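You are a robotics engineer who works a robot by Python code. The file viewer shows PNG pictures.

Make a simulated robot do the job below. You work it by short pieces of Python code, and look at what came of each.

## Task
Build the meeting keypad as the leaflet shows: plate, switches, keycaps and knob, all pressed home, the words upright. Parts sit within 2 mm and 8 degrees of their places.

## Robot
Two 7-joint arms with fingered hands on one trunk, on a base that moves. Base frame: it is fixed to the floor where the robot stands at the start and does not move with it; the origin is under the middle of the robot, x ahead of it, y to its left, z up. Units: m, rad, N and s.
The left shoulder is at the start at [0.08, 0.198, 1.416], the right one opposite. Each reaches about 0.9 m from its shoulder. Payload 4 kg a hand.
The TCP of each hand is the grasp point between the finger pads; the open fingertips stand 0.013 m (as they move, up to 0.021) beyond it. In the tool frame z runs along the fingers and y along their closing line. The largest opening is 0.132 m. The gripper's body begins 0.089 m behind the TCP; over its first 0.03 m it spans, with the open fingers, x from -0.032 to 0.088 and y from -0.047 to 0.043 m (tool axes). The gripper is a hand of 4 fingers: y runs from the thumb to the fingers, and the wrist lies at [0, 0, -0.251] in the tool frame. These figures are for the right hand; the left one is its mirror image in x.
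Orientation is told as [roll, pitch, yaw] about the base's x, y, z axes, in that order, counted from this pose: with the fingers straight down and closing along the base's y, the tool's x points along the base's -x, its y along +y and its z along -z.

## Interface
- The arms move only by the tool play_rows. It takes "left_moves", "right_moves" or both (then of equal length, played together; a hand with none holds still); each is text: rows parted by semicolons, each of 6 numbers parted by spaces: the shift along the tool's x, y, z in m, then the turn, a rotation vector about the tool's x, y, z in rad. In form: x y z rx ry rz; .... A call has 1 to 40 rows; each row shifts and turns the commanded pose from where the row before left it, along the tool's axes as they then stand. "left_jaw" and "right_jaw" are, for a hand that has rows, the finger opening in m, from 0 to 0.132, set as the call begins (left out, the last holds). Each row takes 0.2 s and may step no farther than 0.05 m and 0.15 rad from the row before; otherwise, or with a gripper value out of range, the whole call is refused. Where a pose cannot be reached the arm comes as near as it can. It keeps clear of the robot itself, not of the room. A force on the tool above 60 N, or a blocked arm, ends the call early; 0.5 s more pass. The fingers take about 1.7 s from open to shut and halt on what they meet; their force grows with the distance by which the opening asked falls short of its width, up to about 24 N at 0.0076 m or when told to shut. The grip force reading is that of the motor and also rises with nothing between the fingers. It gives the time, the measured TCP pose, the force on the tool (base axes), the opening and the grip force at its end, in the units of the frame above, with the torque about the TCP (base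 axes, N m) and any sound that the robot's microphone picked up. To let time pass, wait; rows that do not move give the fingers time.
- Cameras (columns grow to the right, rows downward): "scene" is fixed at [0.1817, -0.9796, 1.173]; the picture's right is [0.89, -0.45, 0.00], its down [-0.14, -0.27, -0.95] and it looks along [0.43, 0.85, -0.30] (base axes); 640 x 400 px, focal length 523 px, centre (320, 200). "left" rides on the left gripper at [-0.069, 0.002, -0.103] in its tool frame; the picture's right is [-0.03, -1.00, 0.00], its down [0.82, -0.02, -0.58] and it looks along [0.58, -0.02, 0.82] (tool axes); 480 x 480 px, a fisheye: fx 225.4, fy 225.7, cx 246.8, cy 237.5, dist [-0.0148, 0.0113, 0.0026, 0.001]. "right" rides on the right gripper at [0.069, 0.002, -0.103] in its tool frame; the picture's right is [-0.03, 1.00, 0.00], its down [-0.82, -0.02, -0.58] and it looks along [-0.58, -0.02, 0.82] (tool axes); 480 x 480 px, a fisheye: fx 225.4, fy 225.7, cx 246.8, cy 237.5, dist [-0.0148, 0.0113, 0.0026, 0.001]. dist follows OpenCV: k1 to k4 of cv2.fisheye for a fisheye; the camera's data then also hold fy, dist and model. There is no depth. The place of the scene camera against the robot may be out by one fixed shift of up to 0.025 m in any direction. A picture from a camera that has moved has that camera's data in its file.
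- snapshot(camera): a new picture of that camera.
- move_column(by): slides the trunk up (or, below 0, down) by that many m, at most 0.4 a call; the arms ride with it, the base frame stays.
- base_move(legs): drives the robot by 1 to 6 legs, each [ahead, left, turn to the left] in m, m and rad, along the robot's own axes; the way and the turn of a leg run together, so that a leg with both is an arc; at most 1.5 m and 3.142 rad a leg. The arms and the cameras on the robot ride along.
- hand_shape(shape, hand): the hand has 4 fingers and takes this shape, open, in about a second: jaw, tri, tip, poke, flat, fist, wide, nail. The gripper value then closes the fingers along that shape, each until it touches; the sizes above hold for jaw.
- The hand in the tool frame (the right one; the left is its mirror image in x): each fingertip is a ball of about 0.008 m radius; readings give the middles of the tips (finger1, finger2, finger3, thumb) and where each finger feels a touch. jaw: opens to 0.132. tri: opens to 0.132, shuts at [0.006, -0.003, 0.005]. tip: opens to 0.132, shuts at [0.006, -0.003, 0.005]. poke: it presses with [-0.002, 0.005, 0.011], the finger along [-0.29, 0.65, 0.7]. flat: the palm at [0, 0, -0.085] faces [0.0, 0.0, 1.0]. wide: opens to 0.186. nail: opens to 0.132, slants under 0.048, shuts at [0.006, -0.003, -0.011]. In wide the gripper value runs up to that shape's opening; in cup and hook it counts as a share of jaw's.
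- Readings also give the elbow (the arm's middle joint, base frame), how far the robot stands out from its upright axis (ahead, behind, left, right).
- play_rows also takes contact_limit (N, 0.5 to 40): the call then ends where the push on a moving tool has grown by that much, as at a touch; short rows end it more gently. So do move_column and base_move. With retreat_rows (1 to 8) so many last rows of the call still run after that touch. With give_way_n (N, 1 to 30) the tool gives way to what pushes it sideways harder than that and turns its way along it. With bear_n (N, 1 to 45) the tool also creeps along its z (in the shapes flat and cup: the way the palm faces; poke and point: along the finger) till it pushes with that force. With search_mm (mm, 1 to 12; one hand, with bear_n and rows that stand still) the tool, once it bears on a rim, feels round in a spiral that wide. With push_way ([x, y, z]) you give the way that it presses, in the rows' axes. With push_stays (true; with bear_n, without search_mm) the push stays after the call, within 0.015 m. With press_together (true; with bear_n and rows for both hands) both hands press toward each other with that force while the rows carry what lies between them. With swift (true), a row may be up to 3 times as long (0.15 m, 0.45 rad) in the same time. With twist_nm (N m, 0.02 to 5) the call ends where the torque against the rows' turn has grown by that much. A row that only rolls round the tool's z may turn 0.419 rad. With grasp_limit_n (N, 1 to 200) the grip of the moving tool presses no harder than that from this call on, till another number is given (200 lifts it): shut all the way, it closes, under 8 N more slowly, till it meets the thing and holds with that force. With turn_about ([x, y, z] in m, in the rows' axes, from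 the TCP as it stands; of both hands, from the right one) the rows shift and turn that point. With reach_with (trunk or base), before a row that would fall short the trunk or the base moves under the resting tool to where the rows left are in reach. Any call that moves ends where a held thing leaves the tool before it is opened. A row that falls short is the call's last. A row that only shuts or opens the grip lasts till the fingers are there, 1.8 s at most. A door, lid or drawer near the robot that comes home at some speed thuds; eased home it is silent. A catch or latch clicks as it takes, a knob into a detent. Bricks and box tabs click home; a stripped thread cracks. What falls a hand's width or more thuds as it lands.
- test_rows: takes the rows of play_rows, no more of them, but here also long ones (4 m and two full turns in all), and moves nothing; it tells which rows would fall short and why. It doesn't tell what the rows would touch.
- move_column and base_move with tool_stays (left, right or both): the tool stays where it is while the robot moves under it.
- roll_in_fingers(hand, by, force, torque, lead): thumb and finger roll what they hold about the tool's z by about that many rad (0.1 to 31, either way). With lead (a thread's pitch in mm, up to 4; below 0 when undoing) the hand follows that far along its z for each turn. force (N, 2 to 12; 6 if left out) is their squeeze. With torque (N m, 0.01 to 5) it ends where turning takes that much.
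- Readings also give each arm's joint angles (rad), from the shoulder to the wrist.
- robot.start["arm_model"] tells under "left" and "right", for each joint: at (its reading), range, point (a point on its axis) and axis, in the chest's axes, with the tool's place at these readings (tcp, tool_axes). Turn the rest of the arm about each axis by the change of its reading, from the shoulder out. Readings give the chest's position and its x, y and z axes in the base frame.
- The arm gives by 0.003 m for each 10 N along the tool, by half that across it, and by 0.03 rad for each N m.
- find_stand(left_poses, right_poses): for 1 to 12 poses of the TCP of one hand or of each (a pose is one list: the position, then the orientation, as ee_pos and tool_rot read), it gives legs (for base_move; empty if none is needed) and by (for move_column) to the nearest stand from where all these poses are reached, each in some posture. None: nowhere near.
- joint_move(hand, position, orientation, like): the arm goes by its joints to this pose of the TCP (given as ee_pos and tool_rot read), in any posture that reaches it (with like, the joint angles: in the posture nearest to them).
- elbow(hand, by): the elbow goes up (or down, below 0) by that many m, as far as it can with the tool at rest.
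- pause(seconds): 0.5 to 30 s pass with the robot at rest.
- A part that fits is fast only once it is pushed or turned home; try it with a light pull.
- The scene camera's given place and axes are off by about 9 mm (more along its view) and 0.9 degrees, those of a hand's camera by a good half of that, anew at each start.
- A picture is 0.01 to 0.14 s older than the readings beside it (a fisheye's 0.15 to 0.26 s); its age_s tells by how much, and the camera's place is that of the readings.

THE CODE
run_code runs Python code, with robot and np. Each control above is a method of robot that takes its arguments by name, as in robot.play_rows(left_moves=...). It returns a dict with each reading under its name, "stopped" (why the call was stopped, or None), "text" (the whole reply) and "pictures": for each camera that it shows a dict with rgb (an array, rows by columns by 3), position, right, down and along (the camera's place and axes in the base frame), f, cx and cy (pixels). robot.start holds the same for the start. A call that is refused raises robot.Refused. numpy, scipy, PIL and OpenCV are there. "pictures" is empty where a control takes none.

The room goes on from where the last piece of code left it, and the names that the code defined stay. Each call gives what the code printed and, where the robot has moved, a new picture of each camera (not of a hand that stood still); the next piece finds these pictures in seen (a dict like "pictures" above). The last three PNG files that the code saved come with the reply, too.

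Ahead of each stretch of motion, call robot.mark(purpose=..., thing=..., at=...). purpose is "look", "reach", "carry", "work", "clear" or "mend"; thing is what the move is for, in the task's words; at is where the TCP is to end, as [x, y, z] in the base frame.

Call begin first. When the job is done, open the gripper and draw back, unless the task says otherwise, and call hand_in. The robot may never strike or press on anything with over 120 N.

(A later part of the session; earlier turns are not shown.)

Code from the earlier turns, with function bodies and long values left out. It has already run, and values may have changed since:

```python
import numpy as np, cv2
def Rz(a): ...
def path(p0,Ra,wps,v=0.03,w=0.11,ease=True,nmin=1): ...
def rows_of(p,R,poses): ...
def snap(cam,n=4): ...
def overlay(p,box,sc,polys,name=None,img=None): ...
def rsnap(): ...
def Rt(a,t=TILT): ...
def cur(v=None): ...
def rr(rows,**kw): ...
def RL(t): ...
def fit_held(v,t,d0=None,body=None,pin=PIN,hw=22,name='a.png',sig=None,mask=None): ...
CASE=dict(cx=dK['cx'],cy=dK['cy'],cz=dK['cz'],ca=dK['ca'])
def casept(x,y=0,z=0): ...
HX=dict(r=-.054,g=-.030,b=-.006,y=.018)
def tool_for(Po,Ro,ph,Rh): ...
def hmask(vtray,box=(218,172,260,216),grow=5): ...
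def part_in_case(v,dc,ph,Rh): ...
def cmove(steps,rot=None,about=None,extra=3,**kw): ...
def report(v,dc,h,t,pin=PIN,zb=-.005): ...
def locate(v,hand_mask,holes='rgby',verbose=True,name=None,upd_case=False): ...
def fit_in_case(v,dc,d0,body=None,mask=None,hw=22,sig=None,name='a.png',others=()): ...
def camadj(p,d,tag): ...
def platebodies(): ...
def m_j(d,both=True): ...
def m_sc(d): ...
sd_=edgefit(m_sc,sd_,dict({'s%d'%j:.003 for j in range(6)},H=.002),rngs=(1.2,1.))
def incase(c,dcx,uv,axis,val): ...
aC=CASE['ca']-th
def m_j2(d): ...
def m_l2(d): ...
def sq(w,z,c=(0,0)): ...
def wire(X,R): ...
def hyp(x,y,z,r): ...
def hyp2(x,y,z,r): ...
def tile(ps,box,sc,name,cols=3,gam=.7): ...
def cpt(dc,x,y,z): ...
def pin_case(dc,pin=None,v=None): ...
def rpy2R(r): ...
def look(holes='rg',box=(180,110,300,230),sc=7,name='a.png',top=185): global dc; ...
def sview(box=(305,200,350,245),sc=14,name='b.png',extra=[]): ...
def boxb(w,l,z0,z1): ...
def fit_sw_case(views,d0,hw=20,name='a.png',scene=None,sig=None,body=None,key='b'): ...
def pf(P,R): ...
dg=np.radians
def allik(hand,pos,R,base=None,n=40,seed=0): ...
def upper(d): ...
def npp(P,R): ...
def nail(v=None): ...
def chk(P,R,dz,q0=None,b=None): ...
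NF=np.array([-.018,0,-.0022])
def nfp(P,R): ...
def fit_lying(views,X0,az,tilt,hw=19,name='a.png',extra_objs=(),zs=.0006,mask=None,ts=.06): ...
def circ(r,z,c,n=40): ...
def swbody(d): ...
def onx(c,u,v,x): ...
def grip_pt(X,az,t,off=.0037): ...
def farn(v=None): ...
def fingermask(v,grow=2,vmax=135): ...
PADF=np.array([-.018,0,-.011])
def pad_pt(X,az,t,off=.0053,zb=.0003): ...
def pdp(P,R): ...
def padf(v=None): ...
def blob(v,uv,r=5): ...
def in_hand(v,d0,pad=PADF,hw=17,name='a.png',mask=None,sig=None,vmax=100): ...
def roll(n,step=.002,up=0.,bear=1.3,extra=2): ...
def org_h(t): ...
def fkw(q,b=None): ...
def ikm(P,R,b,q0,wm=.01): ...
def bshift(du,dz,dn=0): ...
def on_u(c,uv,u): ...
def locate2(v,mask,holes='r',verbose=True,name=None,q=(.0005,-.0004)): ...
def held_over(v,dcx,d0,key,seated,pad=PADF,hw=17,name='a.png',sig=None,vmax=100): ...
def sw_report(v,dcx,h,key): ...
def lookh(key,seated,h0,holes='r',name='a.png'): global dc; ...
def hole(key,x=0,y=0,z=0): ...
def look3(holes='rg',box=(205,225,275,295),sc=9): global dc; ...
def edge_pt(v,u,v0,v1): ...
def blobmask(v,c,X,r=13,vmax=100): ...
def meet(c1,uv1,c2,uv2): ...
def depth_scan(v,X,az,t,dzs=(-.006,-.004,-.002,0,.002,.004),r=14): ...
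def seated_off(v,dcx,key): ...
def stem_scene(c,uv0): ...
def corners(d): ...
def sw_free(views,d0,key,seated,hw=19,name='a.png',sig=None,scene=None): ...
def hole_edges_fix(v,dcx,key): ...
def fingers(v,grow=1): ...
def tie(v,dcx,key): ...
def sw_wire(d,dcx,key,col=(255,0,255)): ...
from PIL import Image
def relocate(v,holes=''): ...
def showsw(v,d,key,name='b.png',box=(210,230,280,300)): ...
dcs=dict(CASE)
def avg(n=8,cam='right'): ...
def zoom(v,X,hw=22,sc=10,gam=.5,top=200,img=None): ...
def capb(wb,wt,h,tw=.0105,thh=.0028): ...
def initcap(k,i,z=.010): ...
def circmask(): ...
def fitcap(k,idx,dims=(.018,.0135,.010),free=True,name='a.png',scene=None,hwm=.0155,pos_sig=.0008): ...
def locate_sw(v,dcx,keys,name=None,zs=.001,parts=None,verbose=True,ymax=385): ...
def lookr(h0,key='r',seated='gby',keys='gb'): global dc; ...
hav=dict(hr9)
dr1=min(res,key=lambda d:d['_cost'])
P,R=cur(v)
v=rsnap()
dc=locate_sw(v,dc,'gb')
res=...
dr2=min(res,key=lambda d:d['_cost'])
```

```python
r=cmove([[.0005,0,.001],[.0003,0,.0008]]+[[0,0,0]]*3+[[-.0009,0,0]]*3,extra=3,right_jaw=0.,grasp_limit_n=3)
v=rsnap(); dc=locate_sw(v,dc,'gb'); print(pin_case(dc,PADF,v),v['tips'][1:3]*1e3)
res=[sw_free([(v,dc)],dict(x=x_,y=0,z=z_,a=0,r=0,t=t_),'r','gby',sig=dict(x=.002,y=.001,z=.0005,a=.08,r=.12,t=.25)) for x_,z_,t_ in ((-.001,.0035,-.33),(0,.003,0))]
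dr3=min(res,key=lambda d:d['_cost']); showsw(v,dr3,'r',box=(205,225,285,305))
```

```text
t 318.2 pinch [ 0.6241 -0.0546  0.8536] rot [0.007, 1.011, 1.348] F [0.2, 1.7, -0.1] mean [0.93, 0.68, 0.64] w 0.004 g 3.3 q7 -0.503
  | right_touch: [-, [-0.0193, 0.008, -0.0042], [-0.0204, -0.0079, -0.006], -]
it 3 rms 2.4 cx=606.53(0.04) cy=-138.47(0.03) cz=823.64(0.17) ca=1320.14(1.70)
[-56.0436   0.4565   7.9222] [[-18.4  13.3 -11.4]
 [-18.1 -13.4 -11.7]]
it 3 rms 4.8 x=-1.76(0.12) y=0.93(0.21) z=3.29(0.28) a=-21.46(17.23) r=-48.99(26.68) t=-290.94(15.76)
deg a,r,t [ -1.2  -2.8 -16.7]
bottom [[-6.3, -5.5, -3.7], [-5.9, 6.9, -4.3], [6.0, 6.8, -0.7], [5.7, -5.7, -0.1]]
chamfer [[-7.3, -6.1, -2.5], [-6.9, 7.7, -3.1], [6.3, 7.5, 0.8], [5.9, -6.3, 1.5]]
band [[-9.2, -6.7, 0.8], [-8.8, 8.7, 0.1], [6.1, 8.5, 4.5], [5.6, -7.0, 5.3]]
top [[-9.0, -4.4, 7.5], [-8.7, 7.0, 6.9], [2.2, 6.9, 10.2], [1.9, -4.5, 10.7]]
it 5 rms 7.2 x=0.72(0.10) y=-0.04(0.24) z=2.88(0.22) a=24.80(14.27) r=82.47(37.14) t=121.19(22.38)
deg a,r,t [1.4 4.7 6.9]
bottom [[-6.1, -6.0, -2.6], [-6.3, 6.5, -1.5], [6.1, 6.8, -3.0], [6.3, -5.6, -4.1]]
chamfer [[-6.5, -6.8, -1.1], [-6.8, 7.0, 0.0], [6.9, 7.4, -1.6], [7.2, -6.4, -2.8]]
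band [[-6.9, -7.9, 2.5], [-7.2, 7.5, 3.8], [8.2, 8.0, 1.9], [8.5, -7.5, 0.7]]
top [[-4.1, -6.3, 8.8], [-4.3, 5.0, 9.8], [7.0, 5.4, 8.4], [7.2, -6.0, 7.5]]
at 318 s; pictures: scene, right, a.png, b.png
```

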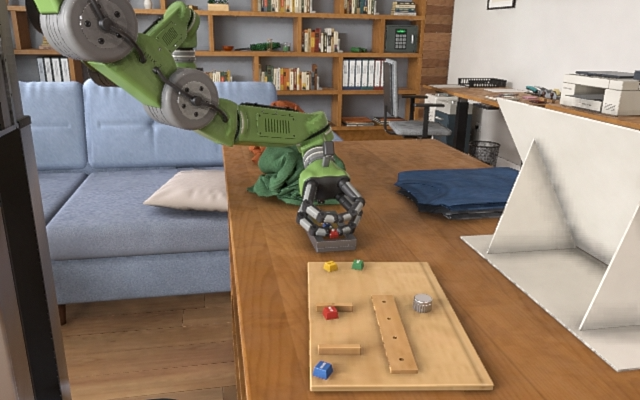

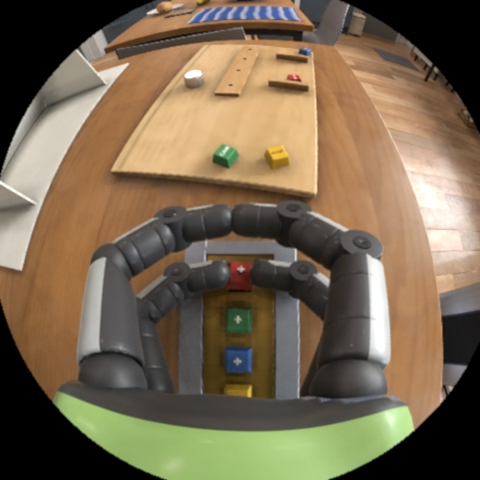

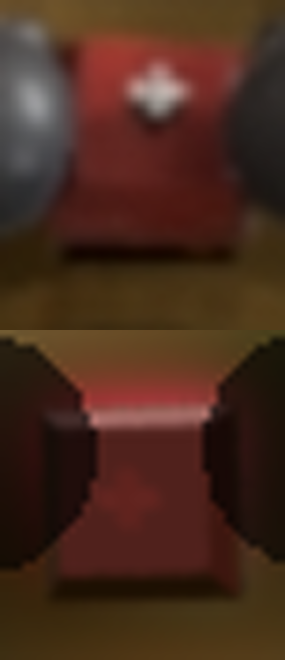

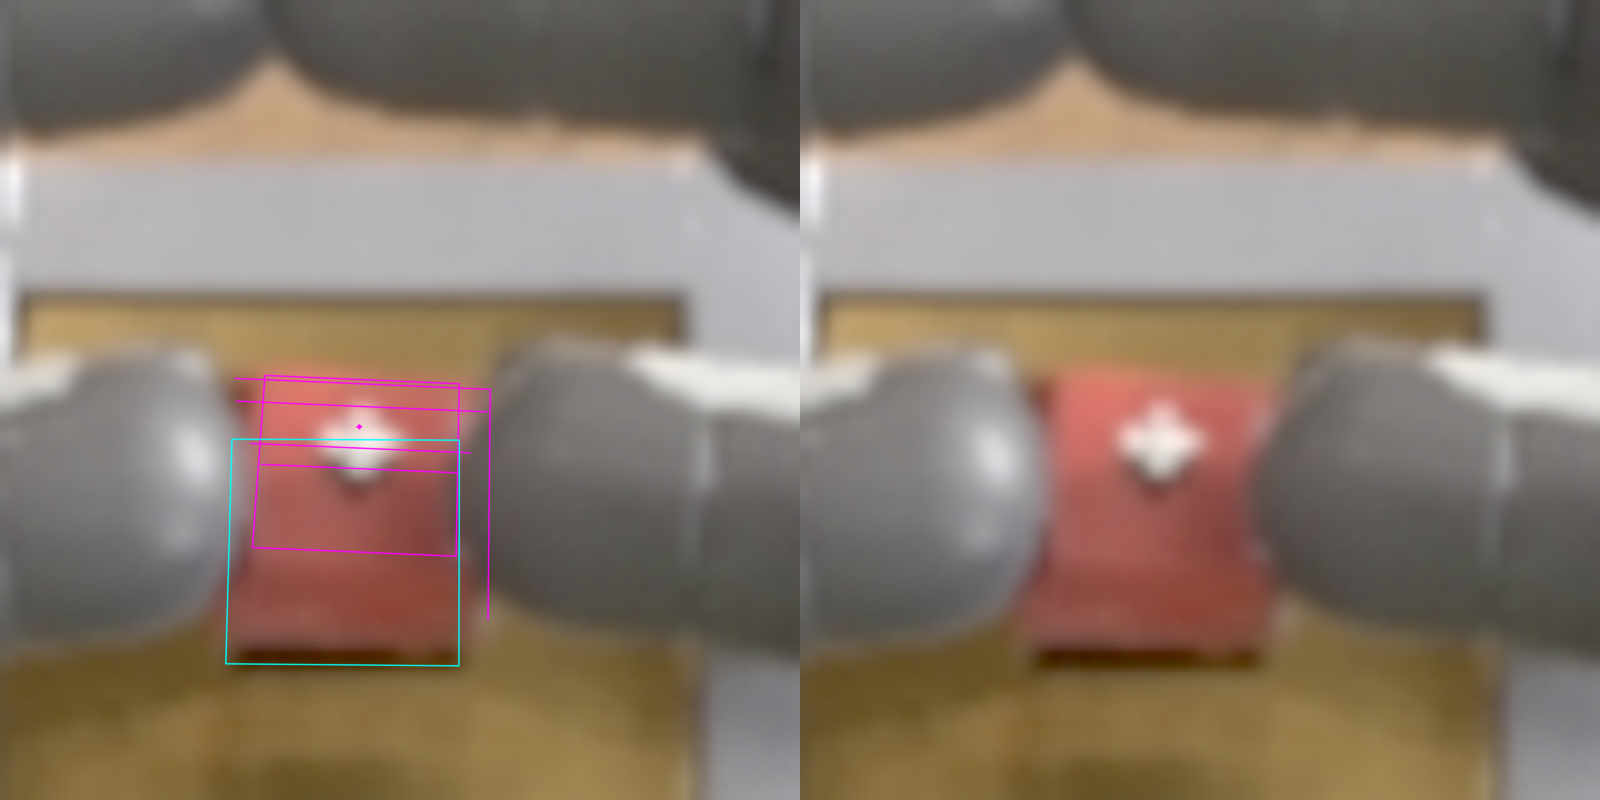

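```python
r=cmove([[.0007,-.0003,0],[.0007,-.0003,0],[.0006,0,0]],extra=2)
v=rsnap(); dc=locate_sw(v,dc,'gb'); print(pin_case(dc,PADF,v),v['tips'][1:3]*1e3)
res=[sw_free([(v,dc)],dict(x=x_,y=0,z=z_,a=0,r=0,t=t_),'r','gby',sig=dict(x=.002,y=.001,z=.0005,a=.08,r=.12,t=.25)) for x_,z_,t_ in ((0,.003,-.05),(-.0008,.0035,-.2))]
dr4=min(res,key=lambda d:d['_cost']); showsw(v,dr4,'r',box=(205,225,285,305))
```

```text
t 319.3 pinch [ 0.6259 -0.0533  0.854 ] rot [0.009, 1.011, 1.35] F [-1.9, -2.0, 0.4] mean [-1.12, -1.28, 1.63] w 0.0042 g 3.2 q7 -0.496
  | right_touch: [-, [-0.0178, 0.0094, -0.0051], [-0.0194, -0.0075, -0.0086], -]
it 6 rms 2.3 cx=607.98(0.04) cy=-138.63(0.04) cz=824.00(0.16) ca=1317.31(1.77)
[-54.9576  -0.0969   7.9877] [[-18.   13.8 -10.9]
 [-18.5 -11.9 -10.5]]
it 3 rms 7.9 x=0.79(0.09) y=0.10(0.18) z=3.54(0.22) a=43.28(11.23) r=17.26(29.99) t=107.83(20.33)
deg a,r,t [2.5 1.  6.2]
bottom [[-5.8, -6.3, -1.6], [-6.3, 6.1, -1.4], [6.1, 6.7, -2.7], [6.6, -5.8, -3.0]]
chamfer [[-6.2, -7.0, -0.1], [-6.8, 6.7, 0.1], [6.9, 7.3, -1.4], [7.5, -6.4, -1.6]]
band [[-6.7, -8.0, 3.6], [-7.3, 7.5, 3.9], [8.1, 8.2, 2.2], [8.7, -7.3, 1.9]]
top [[-4.0, -5.9, 9.8], [-4.5, 5.5, 10.0], [6.8, 6.0, 8.8], [7.3, -5.4, 8.6]]
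it 4 rms 4.6 x=-0.22(0.11) y=1.28(0.15) z=2.67(0.24) a=-53.44(14.95) r=49.35(23.55) t=-539.23(17.55)
deg a,r,t [ -3.1   2.8 -30.9]
bottom [[-2.9, -4.5, -5.8], [-2.4, 8.0, -5.2], [8.3, 7.3, 1.2], [7.8, -5.2, 0.7]]
chamfer [[-4.2, -5.1, -4.9], [-3.6, 8.7, -4.2], [8.2, 7.8, 2.8], [7.6, -5.9, 2.2]]
band [[-6.8, -6.0, -2.2], [-6.2, 9.5, -1.5], [7.1, 8.6, 6.5], [6.4, -6.9, 5.7]]
top [[-8.3, -4.2, 4.4], [-7.9, 7.2, 5.0], [1.9, 6.5, 10.8], [1.4, -4.9, 10.3]]
at 319 s; pictures: scene, a.png, b.png
```

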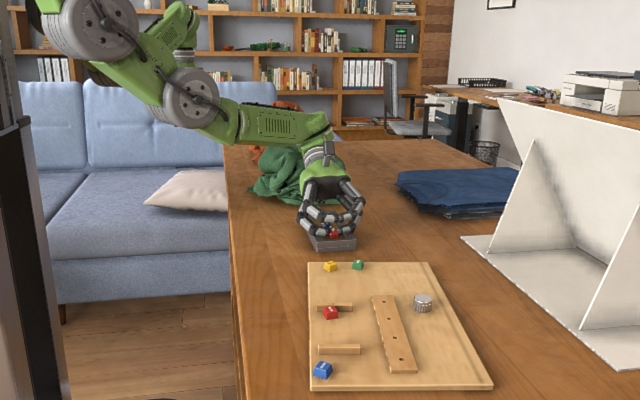

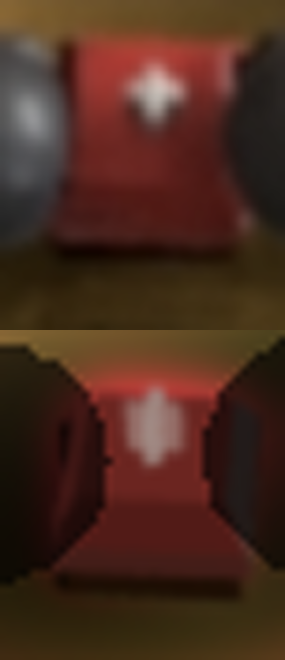

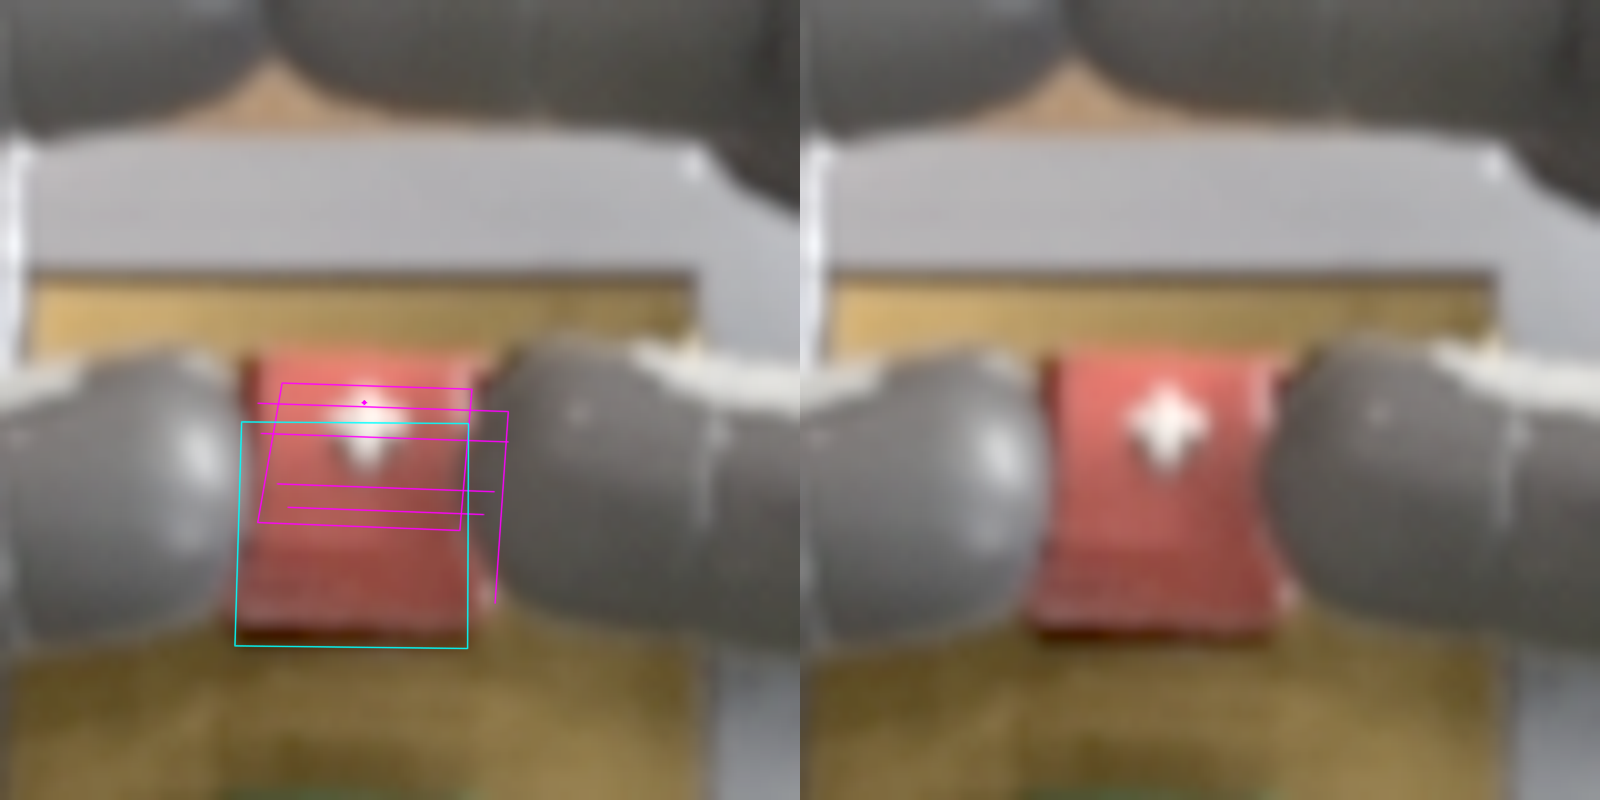

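```python
vA,dcA=v,dict(dc)
P,R=cur(v); Rn=Rt(aC,0); p0=padf(v)
tgt=cpt(dc,HX['r']-.002,0,.016)
robot.mark(purpose='reach',thing='red switch',at=nfp(tgt,Rn)[0].round(4).tolist())
poses=[pdp(p0+[0,0,.0003],R)]*3+[pdp(p0+[0,0,.001],R)]
poses+=path(*poses[-1],[pdp(p0+[0,0,.012],Rt(aC,dg(-50))),pdp(p0+[0,0,.019],Rt(aC,dg(-25))),nfp(tgt,Rn)],v=.012,w=.12)
r=rr(rows_of(P,R,poses)+[np.zeros(6)]*3,right_jaw=.016)
v=rsnap(); dc=locate_sw(v,relocate(v,''),'by',ymax=400); vB,dcB=v,dict(dc); print(pin_case(dc,NF,v))
res=[sw_free([(v,dc)],dict(x=x_,y=0,z=z_,a=0,r=0,t=t_),'r','gby',sig=dict(x=.001,y=.001,z=.0015,a=.08,r=.12,t=.25)) for x_,z_,t_ in ((0,.003,-.05),(-.0015,.0038,-.28))]
dr5=min(res,key=lambda d:d['_cost']); showsw(v,dr5,'r',box=(205,215,285,295))
```

```text
t 323.5 pinch [ 0.6255 -0.057   0.8335] rot [-0.005, -0.005, 1.324] F [0.8, 0.0, 0.6] mean [0.37, 0.26, -0.36] w 0.0153 g 0.1 q7 -0.782
n 39 of 39 rms px 0.24 cx=607.62(0.74) cy=-138.53(2.91) cz=823.95(0.20) ca=1322.87(2.37) cr=0.00(3.00) cp=-0.31(2.81) qx=0.50(0.20) qy=-0.40(0.20)
it 4 rms 6.6 cx=607.32(0.04) cy=-138.69(0.11) cz=824.42(0.09) ca=1321.68(2.04)
[-55.1383  -0.5635  16.3933]
it 3 rms 4.7 x=-0.07(0.15) y=0.70(0.07) z=3.97(0.17) a=16.56(7.66) r=-26.66(9.10) t=-94.85(12.27)
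deg a,r,t [ 0.9 -1.5 -5.4]
bottom [[-5.7, -5.8, -2.2], [-5.8, 6.7, -2.5], [6.6, 6.9, -1.3], [6.8, -5.6, -1.0]]
chamfer [[-6.4, -6.4, -0.8], [-6.6, 7.4, -1.1], [7.1, 7.6, 0.2], [7.3, -6.2, 0.5]]
band [[-7.6, -7.2, 2.8], [-7.8, 8.3, 2.4], [7.6, 8.6, 3.9], [7.8, -6.9, 4.3]]
top [[-6.2, -5.0, 9.4], [-6.4, 6.4, 9.1], [5.0, 6.6, 10.1], [5.1, -4.8, 10.4]]
it 9 rms 4.3 x=-0.90(0.17) y=0.75(0.07) z=5.16(0.20) a=13.35(8.23) r=-17.43(8.96) t=-121.96(13.32)
deg a,r,t [ 0.8 -1.  -7. ]
bottom [[-6.3, -5.7, -1.2], [-6.5, 6.8, -1.4], [5.9, 7.0, 0.1], [6.1, -5.5, 0.3]]
chamfer [[-7.1, -6.3, 0.2], [-7.3, 7.5, -0.1], [6.4, 7.7, 1.6], [6.6, -6.1, 1.9]]
band [[-8.4, -7.1, 3.7], [-8.6, 8.4, 3.4], [6.8, 8.6, 5.3], [7.0, -6.9, 5.6]]
top [[-7.2, -4.9, 10.3], [-7.3, 6.5, 10.1], [4.0, 6.6, 11.5], [4.1, -4.8, 11.7]]
at 324 s; pictures: scene, right, a.png, b.png
```

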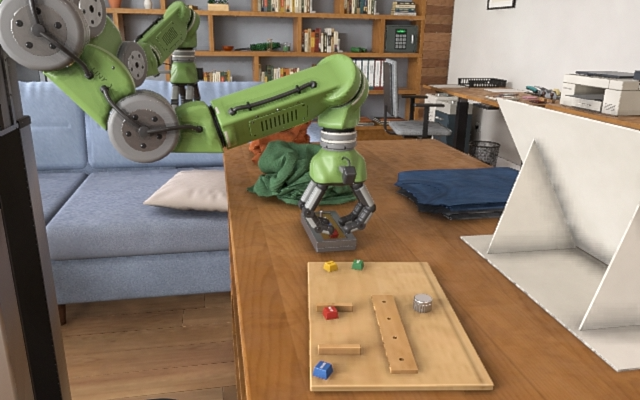

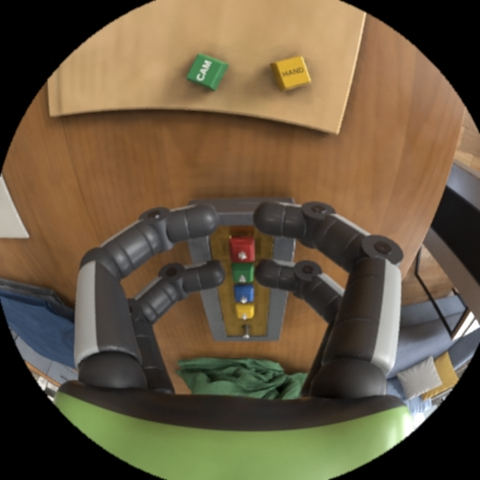

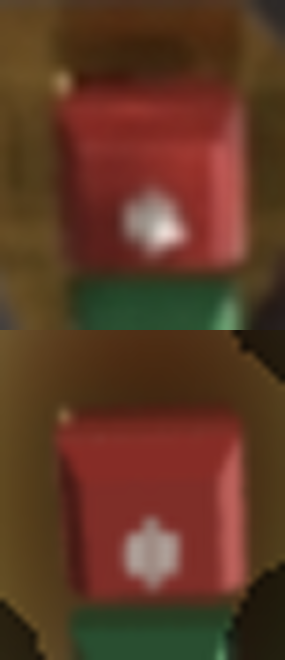

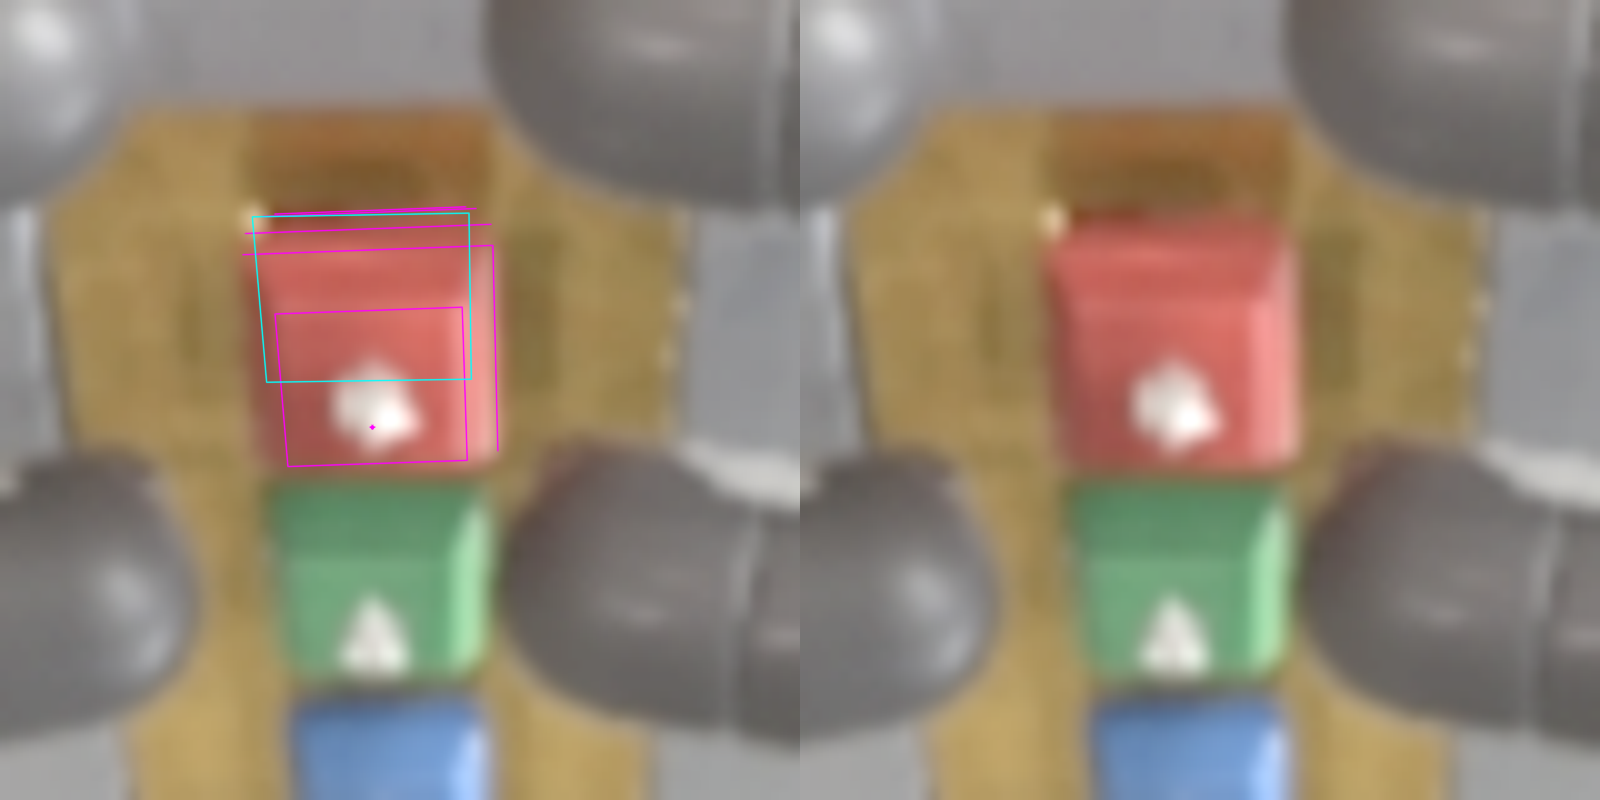

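```python
res=[sw_free([(v,dc)],dict(x=x_,y=0.0007,z=z_,a=0,r=0,t=t_),'r','gby',sig=dict(x=.001,y=.001,z=.0015,a=.08,r=.12,t=.25)) for x_,z_,t_ in ((-.002,.006,-.25),(-.0025,.0065,-.2))]
print([d['_cost'] for d in res],dr5['_cost'])
dr6=sw_free([(vA,dcA),(v,dc)],res[0],'r','gby',sig=dict(x=.001,y=.001,z=.0015,a=.08,r=.12,t=.25)); showsw(v,dr6,'r',box=(205,215,285,295))
ss=snap('scene',8); sc_=camadj(ss,sd_,'s'); img=(np.clip(ss['rgb']/220,0,1)**.7*255).astype(np.uint8)
im1=overlay(sc_,(314,214,354,250),18,sw_wire(dr6,dcs,'r',(0,255,255)),img=img); im2=overlay(sc_,(314,214,354,250),18,[],img=img)
Image.fromarray(np.hstack([im1,im2])).save('c.png')
```

```text
it 3 rms 4.2 x=-1.41(0.21) y=0.81(0.06) z=5.82(0.23) a=15.02(8.19) r=-7.47(8.66) t=-119.78(12.51)
deg a,r,t [ 0.9 -0.4 -6.9]
bottom [[-6.8, -5.6, -0.6], [-7.0, 6.9, -0.7], [5.4, 7.1, 0.8], [5.6, -5.4, 0.9]]
chamfer [[-7.6, -6.2, 0.8], [-7.8, 7.6, 0.7], [5.8, 7.8, 2.3], [6.1, -6.0, 2.4]]
band [[-8.9, -7.1, 4.3], [-9.1, 8.4, 4.2], [6.2, 8.7, 6.0], [6.5, -6.8, 6.2]]
top [[-7.7, -4.9, 10.9], [-7.8, 6.5, 10.9], [3.5, 6.6, 12.2], [3.6, -4.8, 12.3]]
it 3 rms 4.2 x=-1.44(0.16) y=0.74(0.06) z=5.92(0.22) a=11.95(7.74) r=-21.75(8.81) t=-128.06(15.85)
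deg a,r,t [ 0.7 -1.2 -7.3]
bottom [[-6.8, -5.7, -0.4], [-7.0, 6.8, -0.7], [5.4, 7.0, 0.9], [5.6, -5.5, 1.2]]
chamfer [[-7.7, -6.3, 0.9], [-7.8, 7.5, 0.6], [5.9, 7.6, 2.4], [6.0, -6.1, 2.7]]
band [[-9.0, -7.1, 4.5], [-9.1, 8.4, 4.1], [6.3, 8.6, 6.1], [6.4, -6.9, 6.4]]
top [[-7.8, -4.9, 11.1], [-7.9, 6.5, 10.8], [3.4, 6.6, 12.3], [3.5, -4.8, 12.5]]
[np.float64(278.27692146974283), np.float64(283.447123722803)] 294.7174362897375
it 5 rms 4.7 x=-1.85(0.06) y=0.78(0.06) z=6.54(0.05) a=-0.05(6.34) r=-48.92(7.23) t=-142.08(7.79)
deg a,r,t [-0.  -2.8 -8.1]
bottom [[-7.2, -5.8, 0.3], [-7.2, 6.7, -0.3], [5.2, 6.8, 1.4], [5.1, -5.7, 2.0]]
chamfer [[-8.1, -6.3, 1.6], [-8.0, 7.4, 1.0], [5.6, 7.5, 2.9], [5.6, -6.3, 3.6]]
band [[-9.5, -7.0, 5.2], [-9.4, 8.5, 4.4], [5.9, 8.5, 6.6], [5.9, -7.0, 7.4]]
top [[-8.3, -4.6, 11.7], [-8.3, 6.7, 11.2], [3.0, 6.8, 12.8], [3.0, -4.6, 13.4]]
at 324 s; pictures: a.png, b.png, c.png
```

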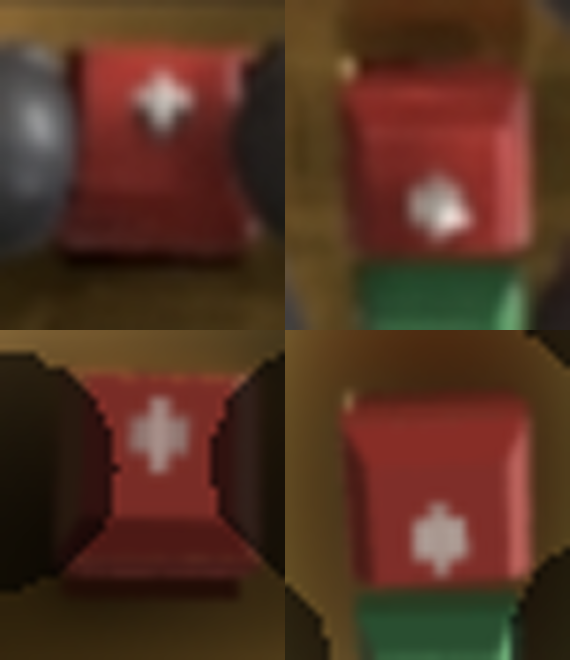

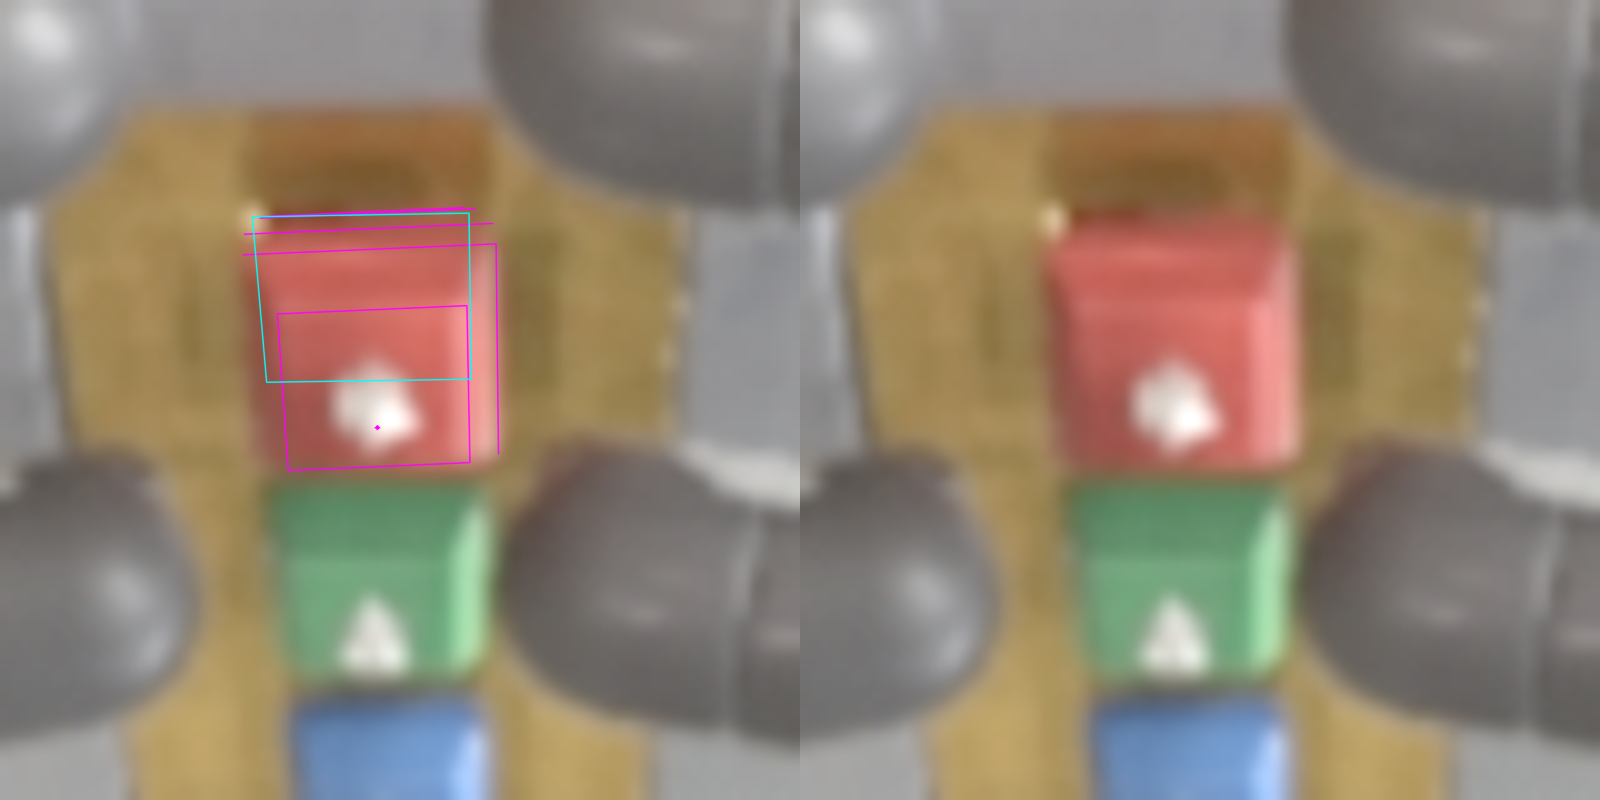

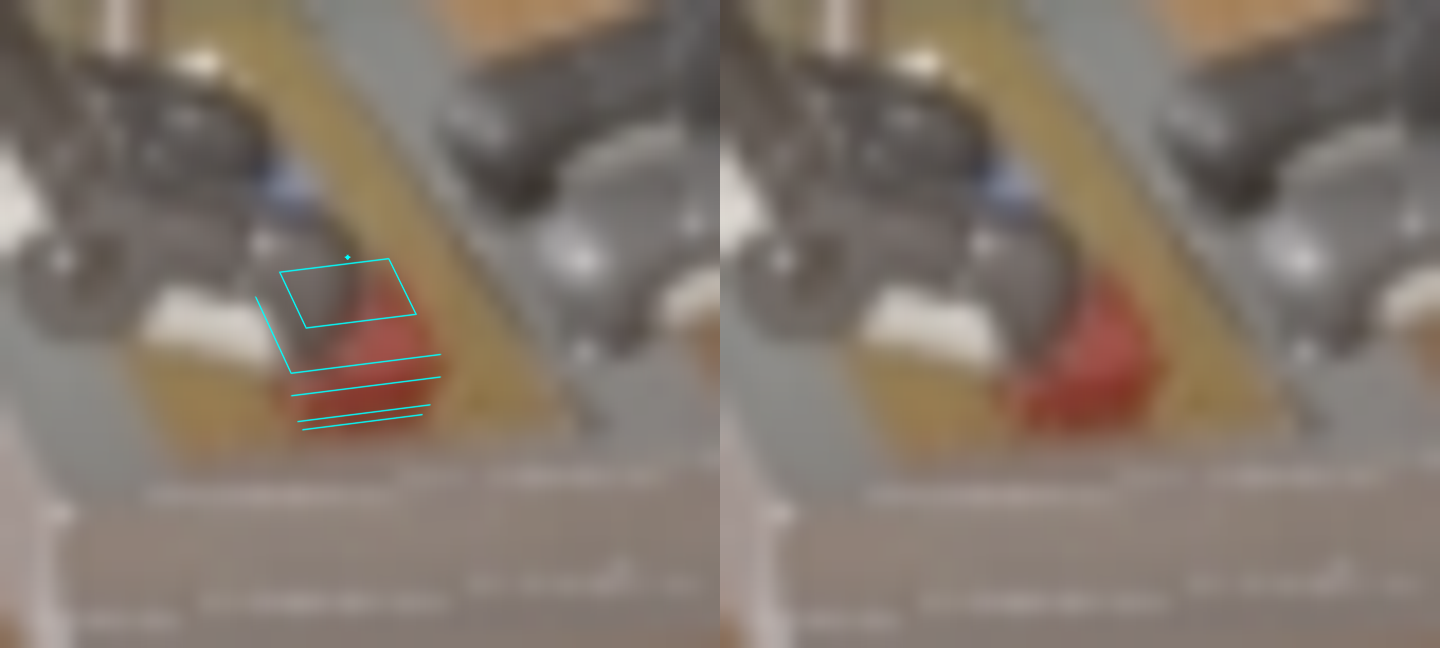

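```python
robot.mark(purpose='work',thing='red switch',at=nfp(cpt(dc,HX['r'],-.0002,.009),Rn)[0].round(4).tolist())
r=cmove([[0,.0005,0],[-.0002,.0005,0],[0,0,0],[0,0,-.001],[0,0,-.0015],[0,0,-.0015],[0,0,-.001],[.0003,-.0002,-.001],[.0005,-.0003,-.001],[.0005,-.0003,-.001],[.0003,0,-.001]],extra=2,right_jaw=.0033,contact_limit=2.5)
def lookp(d0,key='r',seated='gby',keys='by'):
    global dc
    v=rsnap(); dc=relocate(v,''); 
    for k in keys[-1:]: dc=tie(v,dc,k)
    print('nail',pin_case(dc,NF,v)-[HX[key]*1e3+.5,-.4,0],v['tips'][1:3,1]*1e3)
    d=sw_free([(v,dc)],d0,key,seated,sig=dict(x=.0006,y=.002,z=.002,a=.1,r=.15,t=.15)); showsw(v,d,key,box=(205,215,285,295)); return v,d
v,dr7=lookp(dict(dr6,x=-.0008,t=-.05,z=.0055))
```

```text
t 327.0 pinch [ 0.6248 -0.0565  0.8259] rot [-0.005, -0.005, 1.326] F [0.6, -1.3, 0.0] mean None w 0.0031 g 0.0 q7 -0.759
  | right_touch: [-, -, [-0.0227, -0.0057, -0.0029], -]
  | stopped in row 12 (right hand): the force on the tool changed by as much as was asked; the commanded pose now lies on the row's line, as far along as the tool got
n 40 of 40 rms px 0.24 cx=607.12(0.76) cy=-138.65(2.90) cz=823.46(0.18) ca=1317.60(2.88) cr=0.01(3.00) cp=1.55(2.85) qx=0.50(0.20) qy=-0.40(0.20)
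it 6 rms 10.2 x=1.45(0.09) y=0.09(0.05)
nail [-2.6227 -0.0021  9.7661] [ 9.7 -9.3]
it 5 rms 3.0 x=-1.07(0.28) y=0.68(0.11) z=3.60(0.36) a=58.85(14.27) r=25.35(14.85) t=-41.17(23.36)
deg a,r,t [ 3.4  1.5 -2.4]
bottom [[-6.7, -5.8, -2.6], [-7.4, 6.7, -2.2], [5.0, 7.4, -1.7], [5.8, -5.0, -2.0]]
chamfer [[-7.4, -6.5, -1.2], [-8.2, 7.3, -0.8], [5.6, 8.1, -0.2], [6.4, -5.7, -0.6]]
band [[-8.3, -7.5, 2.4], [-9.2, 8.0, 2.8], [6.2, 8.9, 3.5], [7.1, -6.6, 3.1]]
top [[-6.6, -5.5, 9.0], [-7.3, 5.9, 9.3], [4.0, 6.5, 9.8], [4.7, -4.8, 9.5]]
at 327 s; pictures: scene, right, a.png, b.png
```

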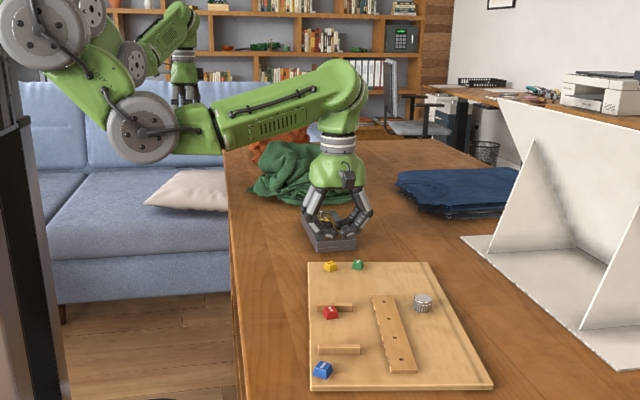

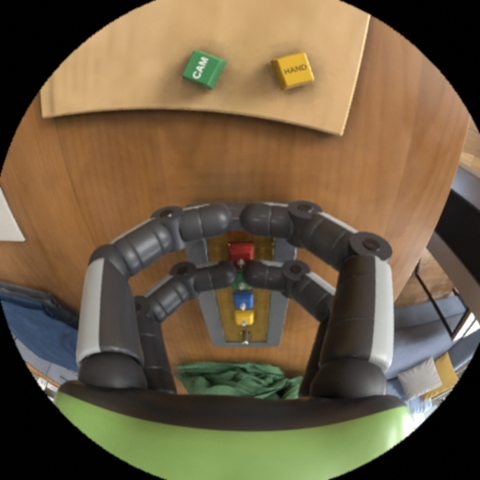

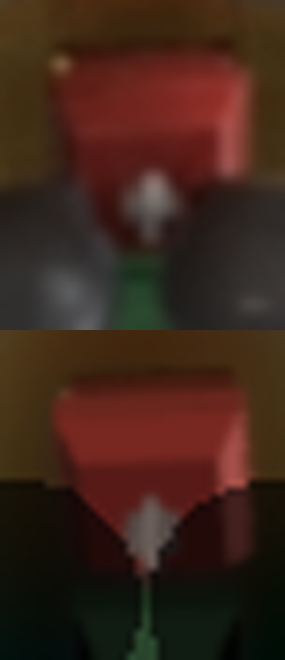

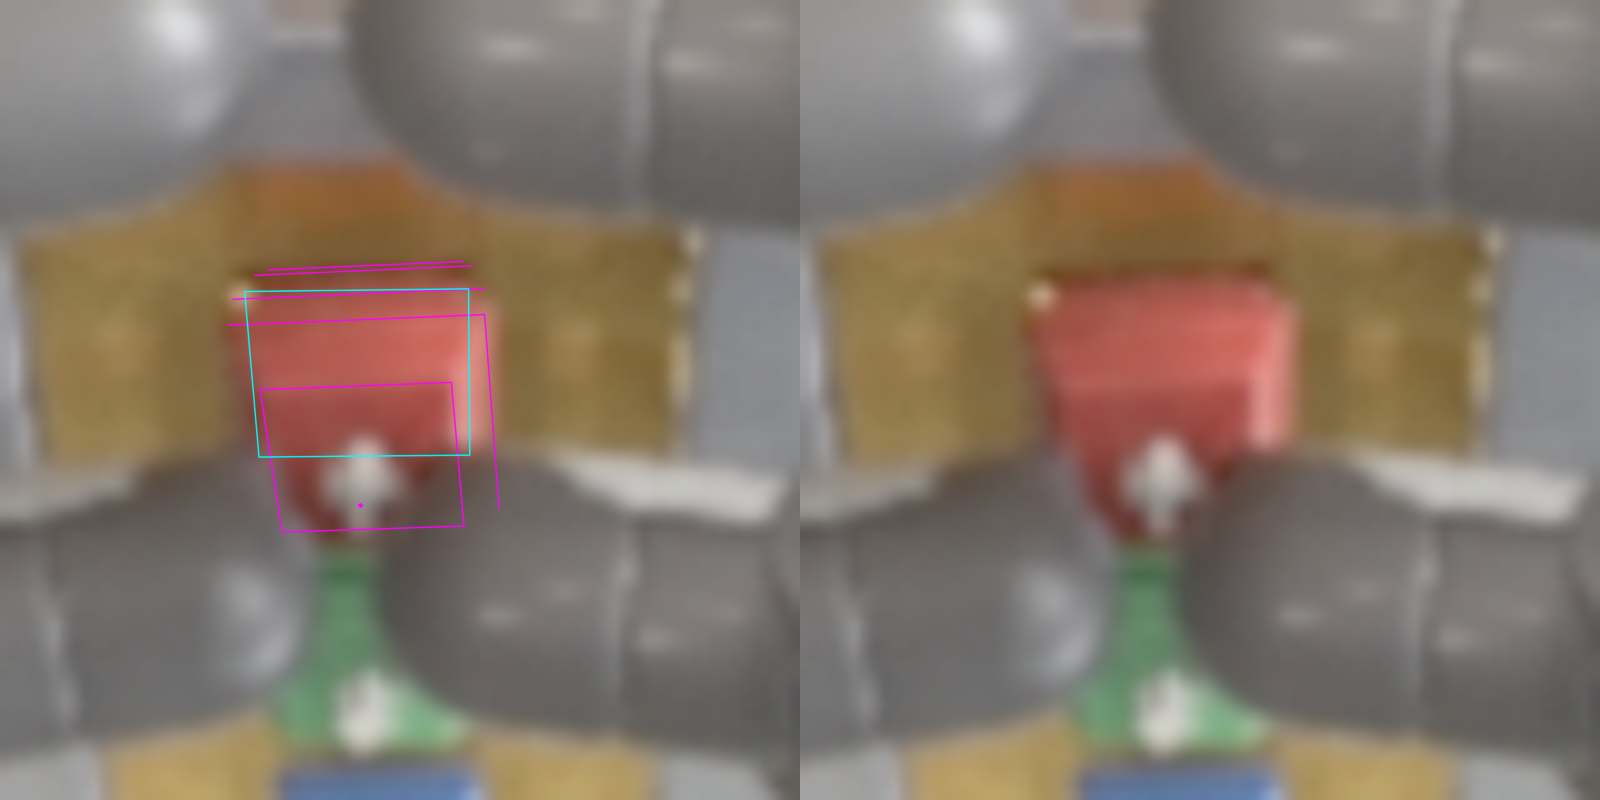

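```python
robot.mark(purpose='work',thing='red switch',at=nfp(cpt(dc,HX['r']+.0005,-.0004,.004),Rn)[0].round(4).tolist())
r=cmove([[.0004,.0001,0]]*3,extra=6,bear_n=17)
v=rsnap(); dc=locate_sw(v,dc,'b',ymax=400,zs=.0004); print('nail',pin_case(dc,NF,v)-[HX['r']*1e3+.5,-.4,0],v['tips'][1:3,1]*1e3)
dr8=sw_free([(v,dc)],dict(dr7,x=0,z=.002),'r','gby',sig=dict(x=.0006,y=.002,z=.003,a=.1,r=.15,t=.1)); showsw(v,dr8,'r',box=(205,215,285,295))
```

```text
t 328.9 pinch [ 0.6262 -0.0543  0.8188] rot [-0.013, -0.012, 1.328] F [-3.2, -0.5, 17.8] mean [-1.7, 0.36, 13.73] w 0.0031 g 0.1 q7 -0.721
  | right_touch: [-, [-0.0175, 0.0073, -0.0053], [-0.0155, -0.0048, -0.0039], -]
  | heard: snap
it 6 rms 7.3 cx=607.14(0.06) cy=-137.22(0.13) cz=824.35(0.10) ca=1316.95(3.04)
nail [-0.4375 -1.5946  2.1049] [ 9.1 -8.6]
it 4 rms 1.6 x=0.24(0.36) y=0.44(0.20) z=-0.23(0.45) a=137.12(21.12) r=111.58(31.24) t=-32.19(35.24)
deg a,r,t [ 7.9  6.4 -1.8]
bottom [[-5.0, -5.9, -6.8], [-6.7, 6.4, -5.4], [5.7, 8.1, -5.0], [7.4, -4.2, -6.4]]
chamfer [[-5.6, -6.8, -5.5], [-7.5, 6.8, -4.0], [6.2, 8.7, -3.5], [8.1, -4.9, -5.0]]
band [[-6.4, -8.2, -2.0], [-8.5, 7.1, -0.3], [6.9, 9.2, 0.2], [9.0, -6.1, -1.5]]
top [[-4.7, -6.6, 4.7], [-6.3, 4.6, 6.0], [5.0, 6.2, 6.3], [6.6, -5.1, 5.1]]
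at 329 s; pictures: scene, right, a.png, b.png
```

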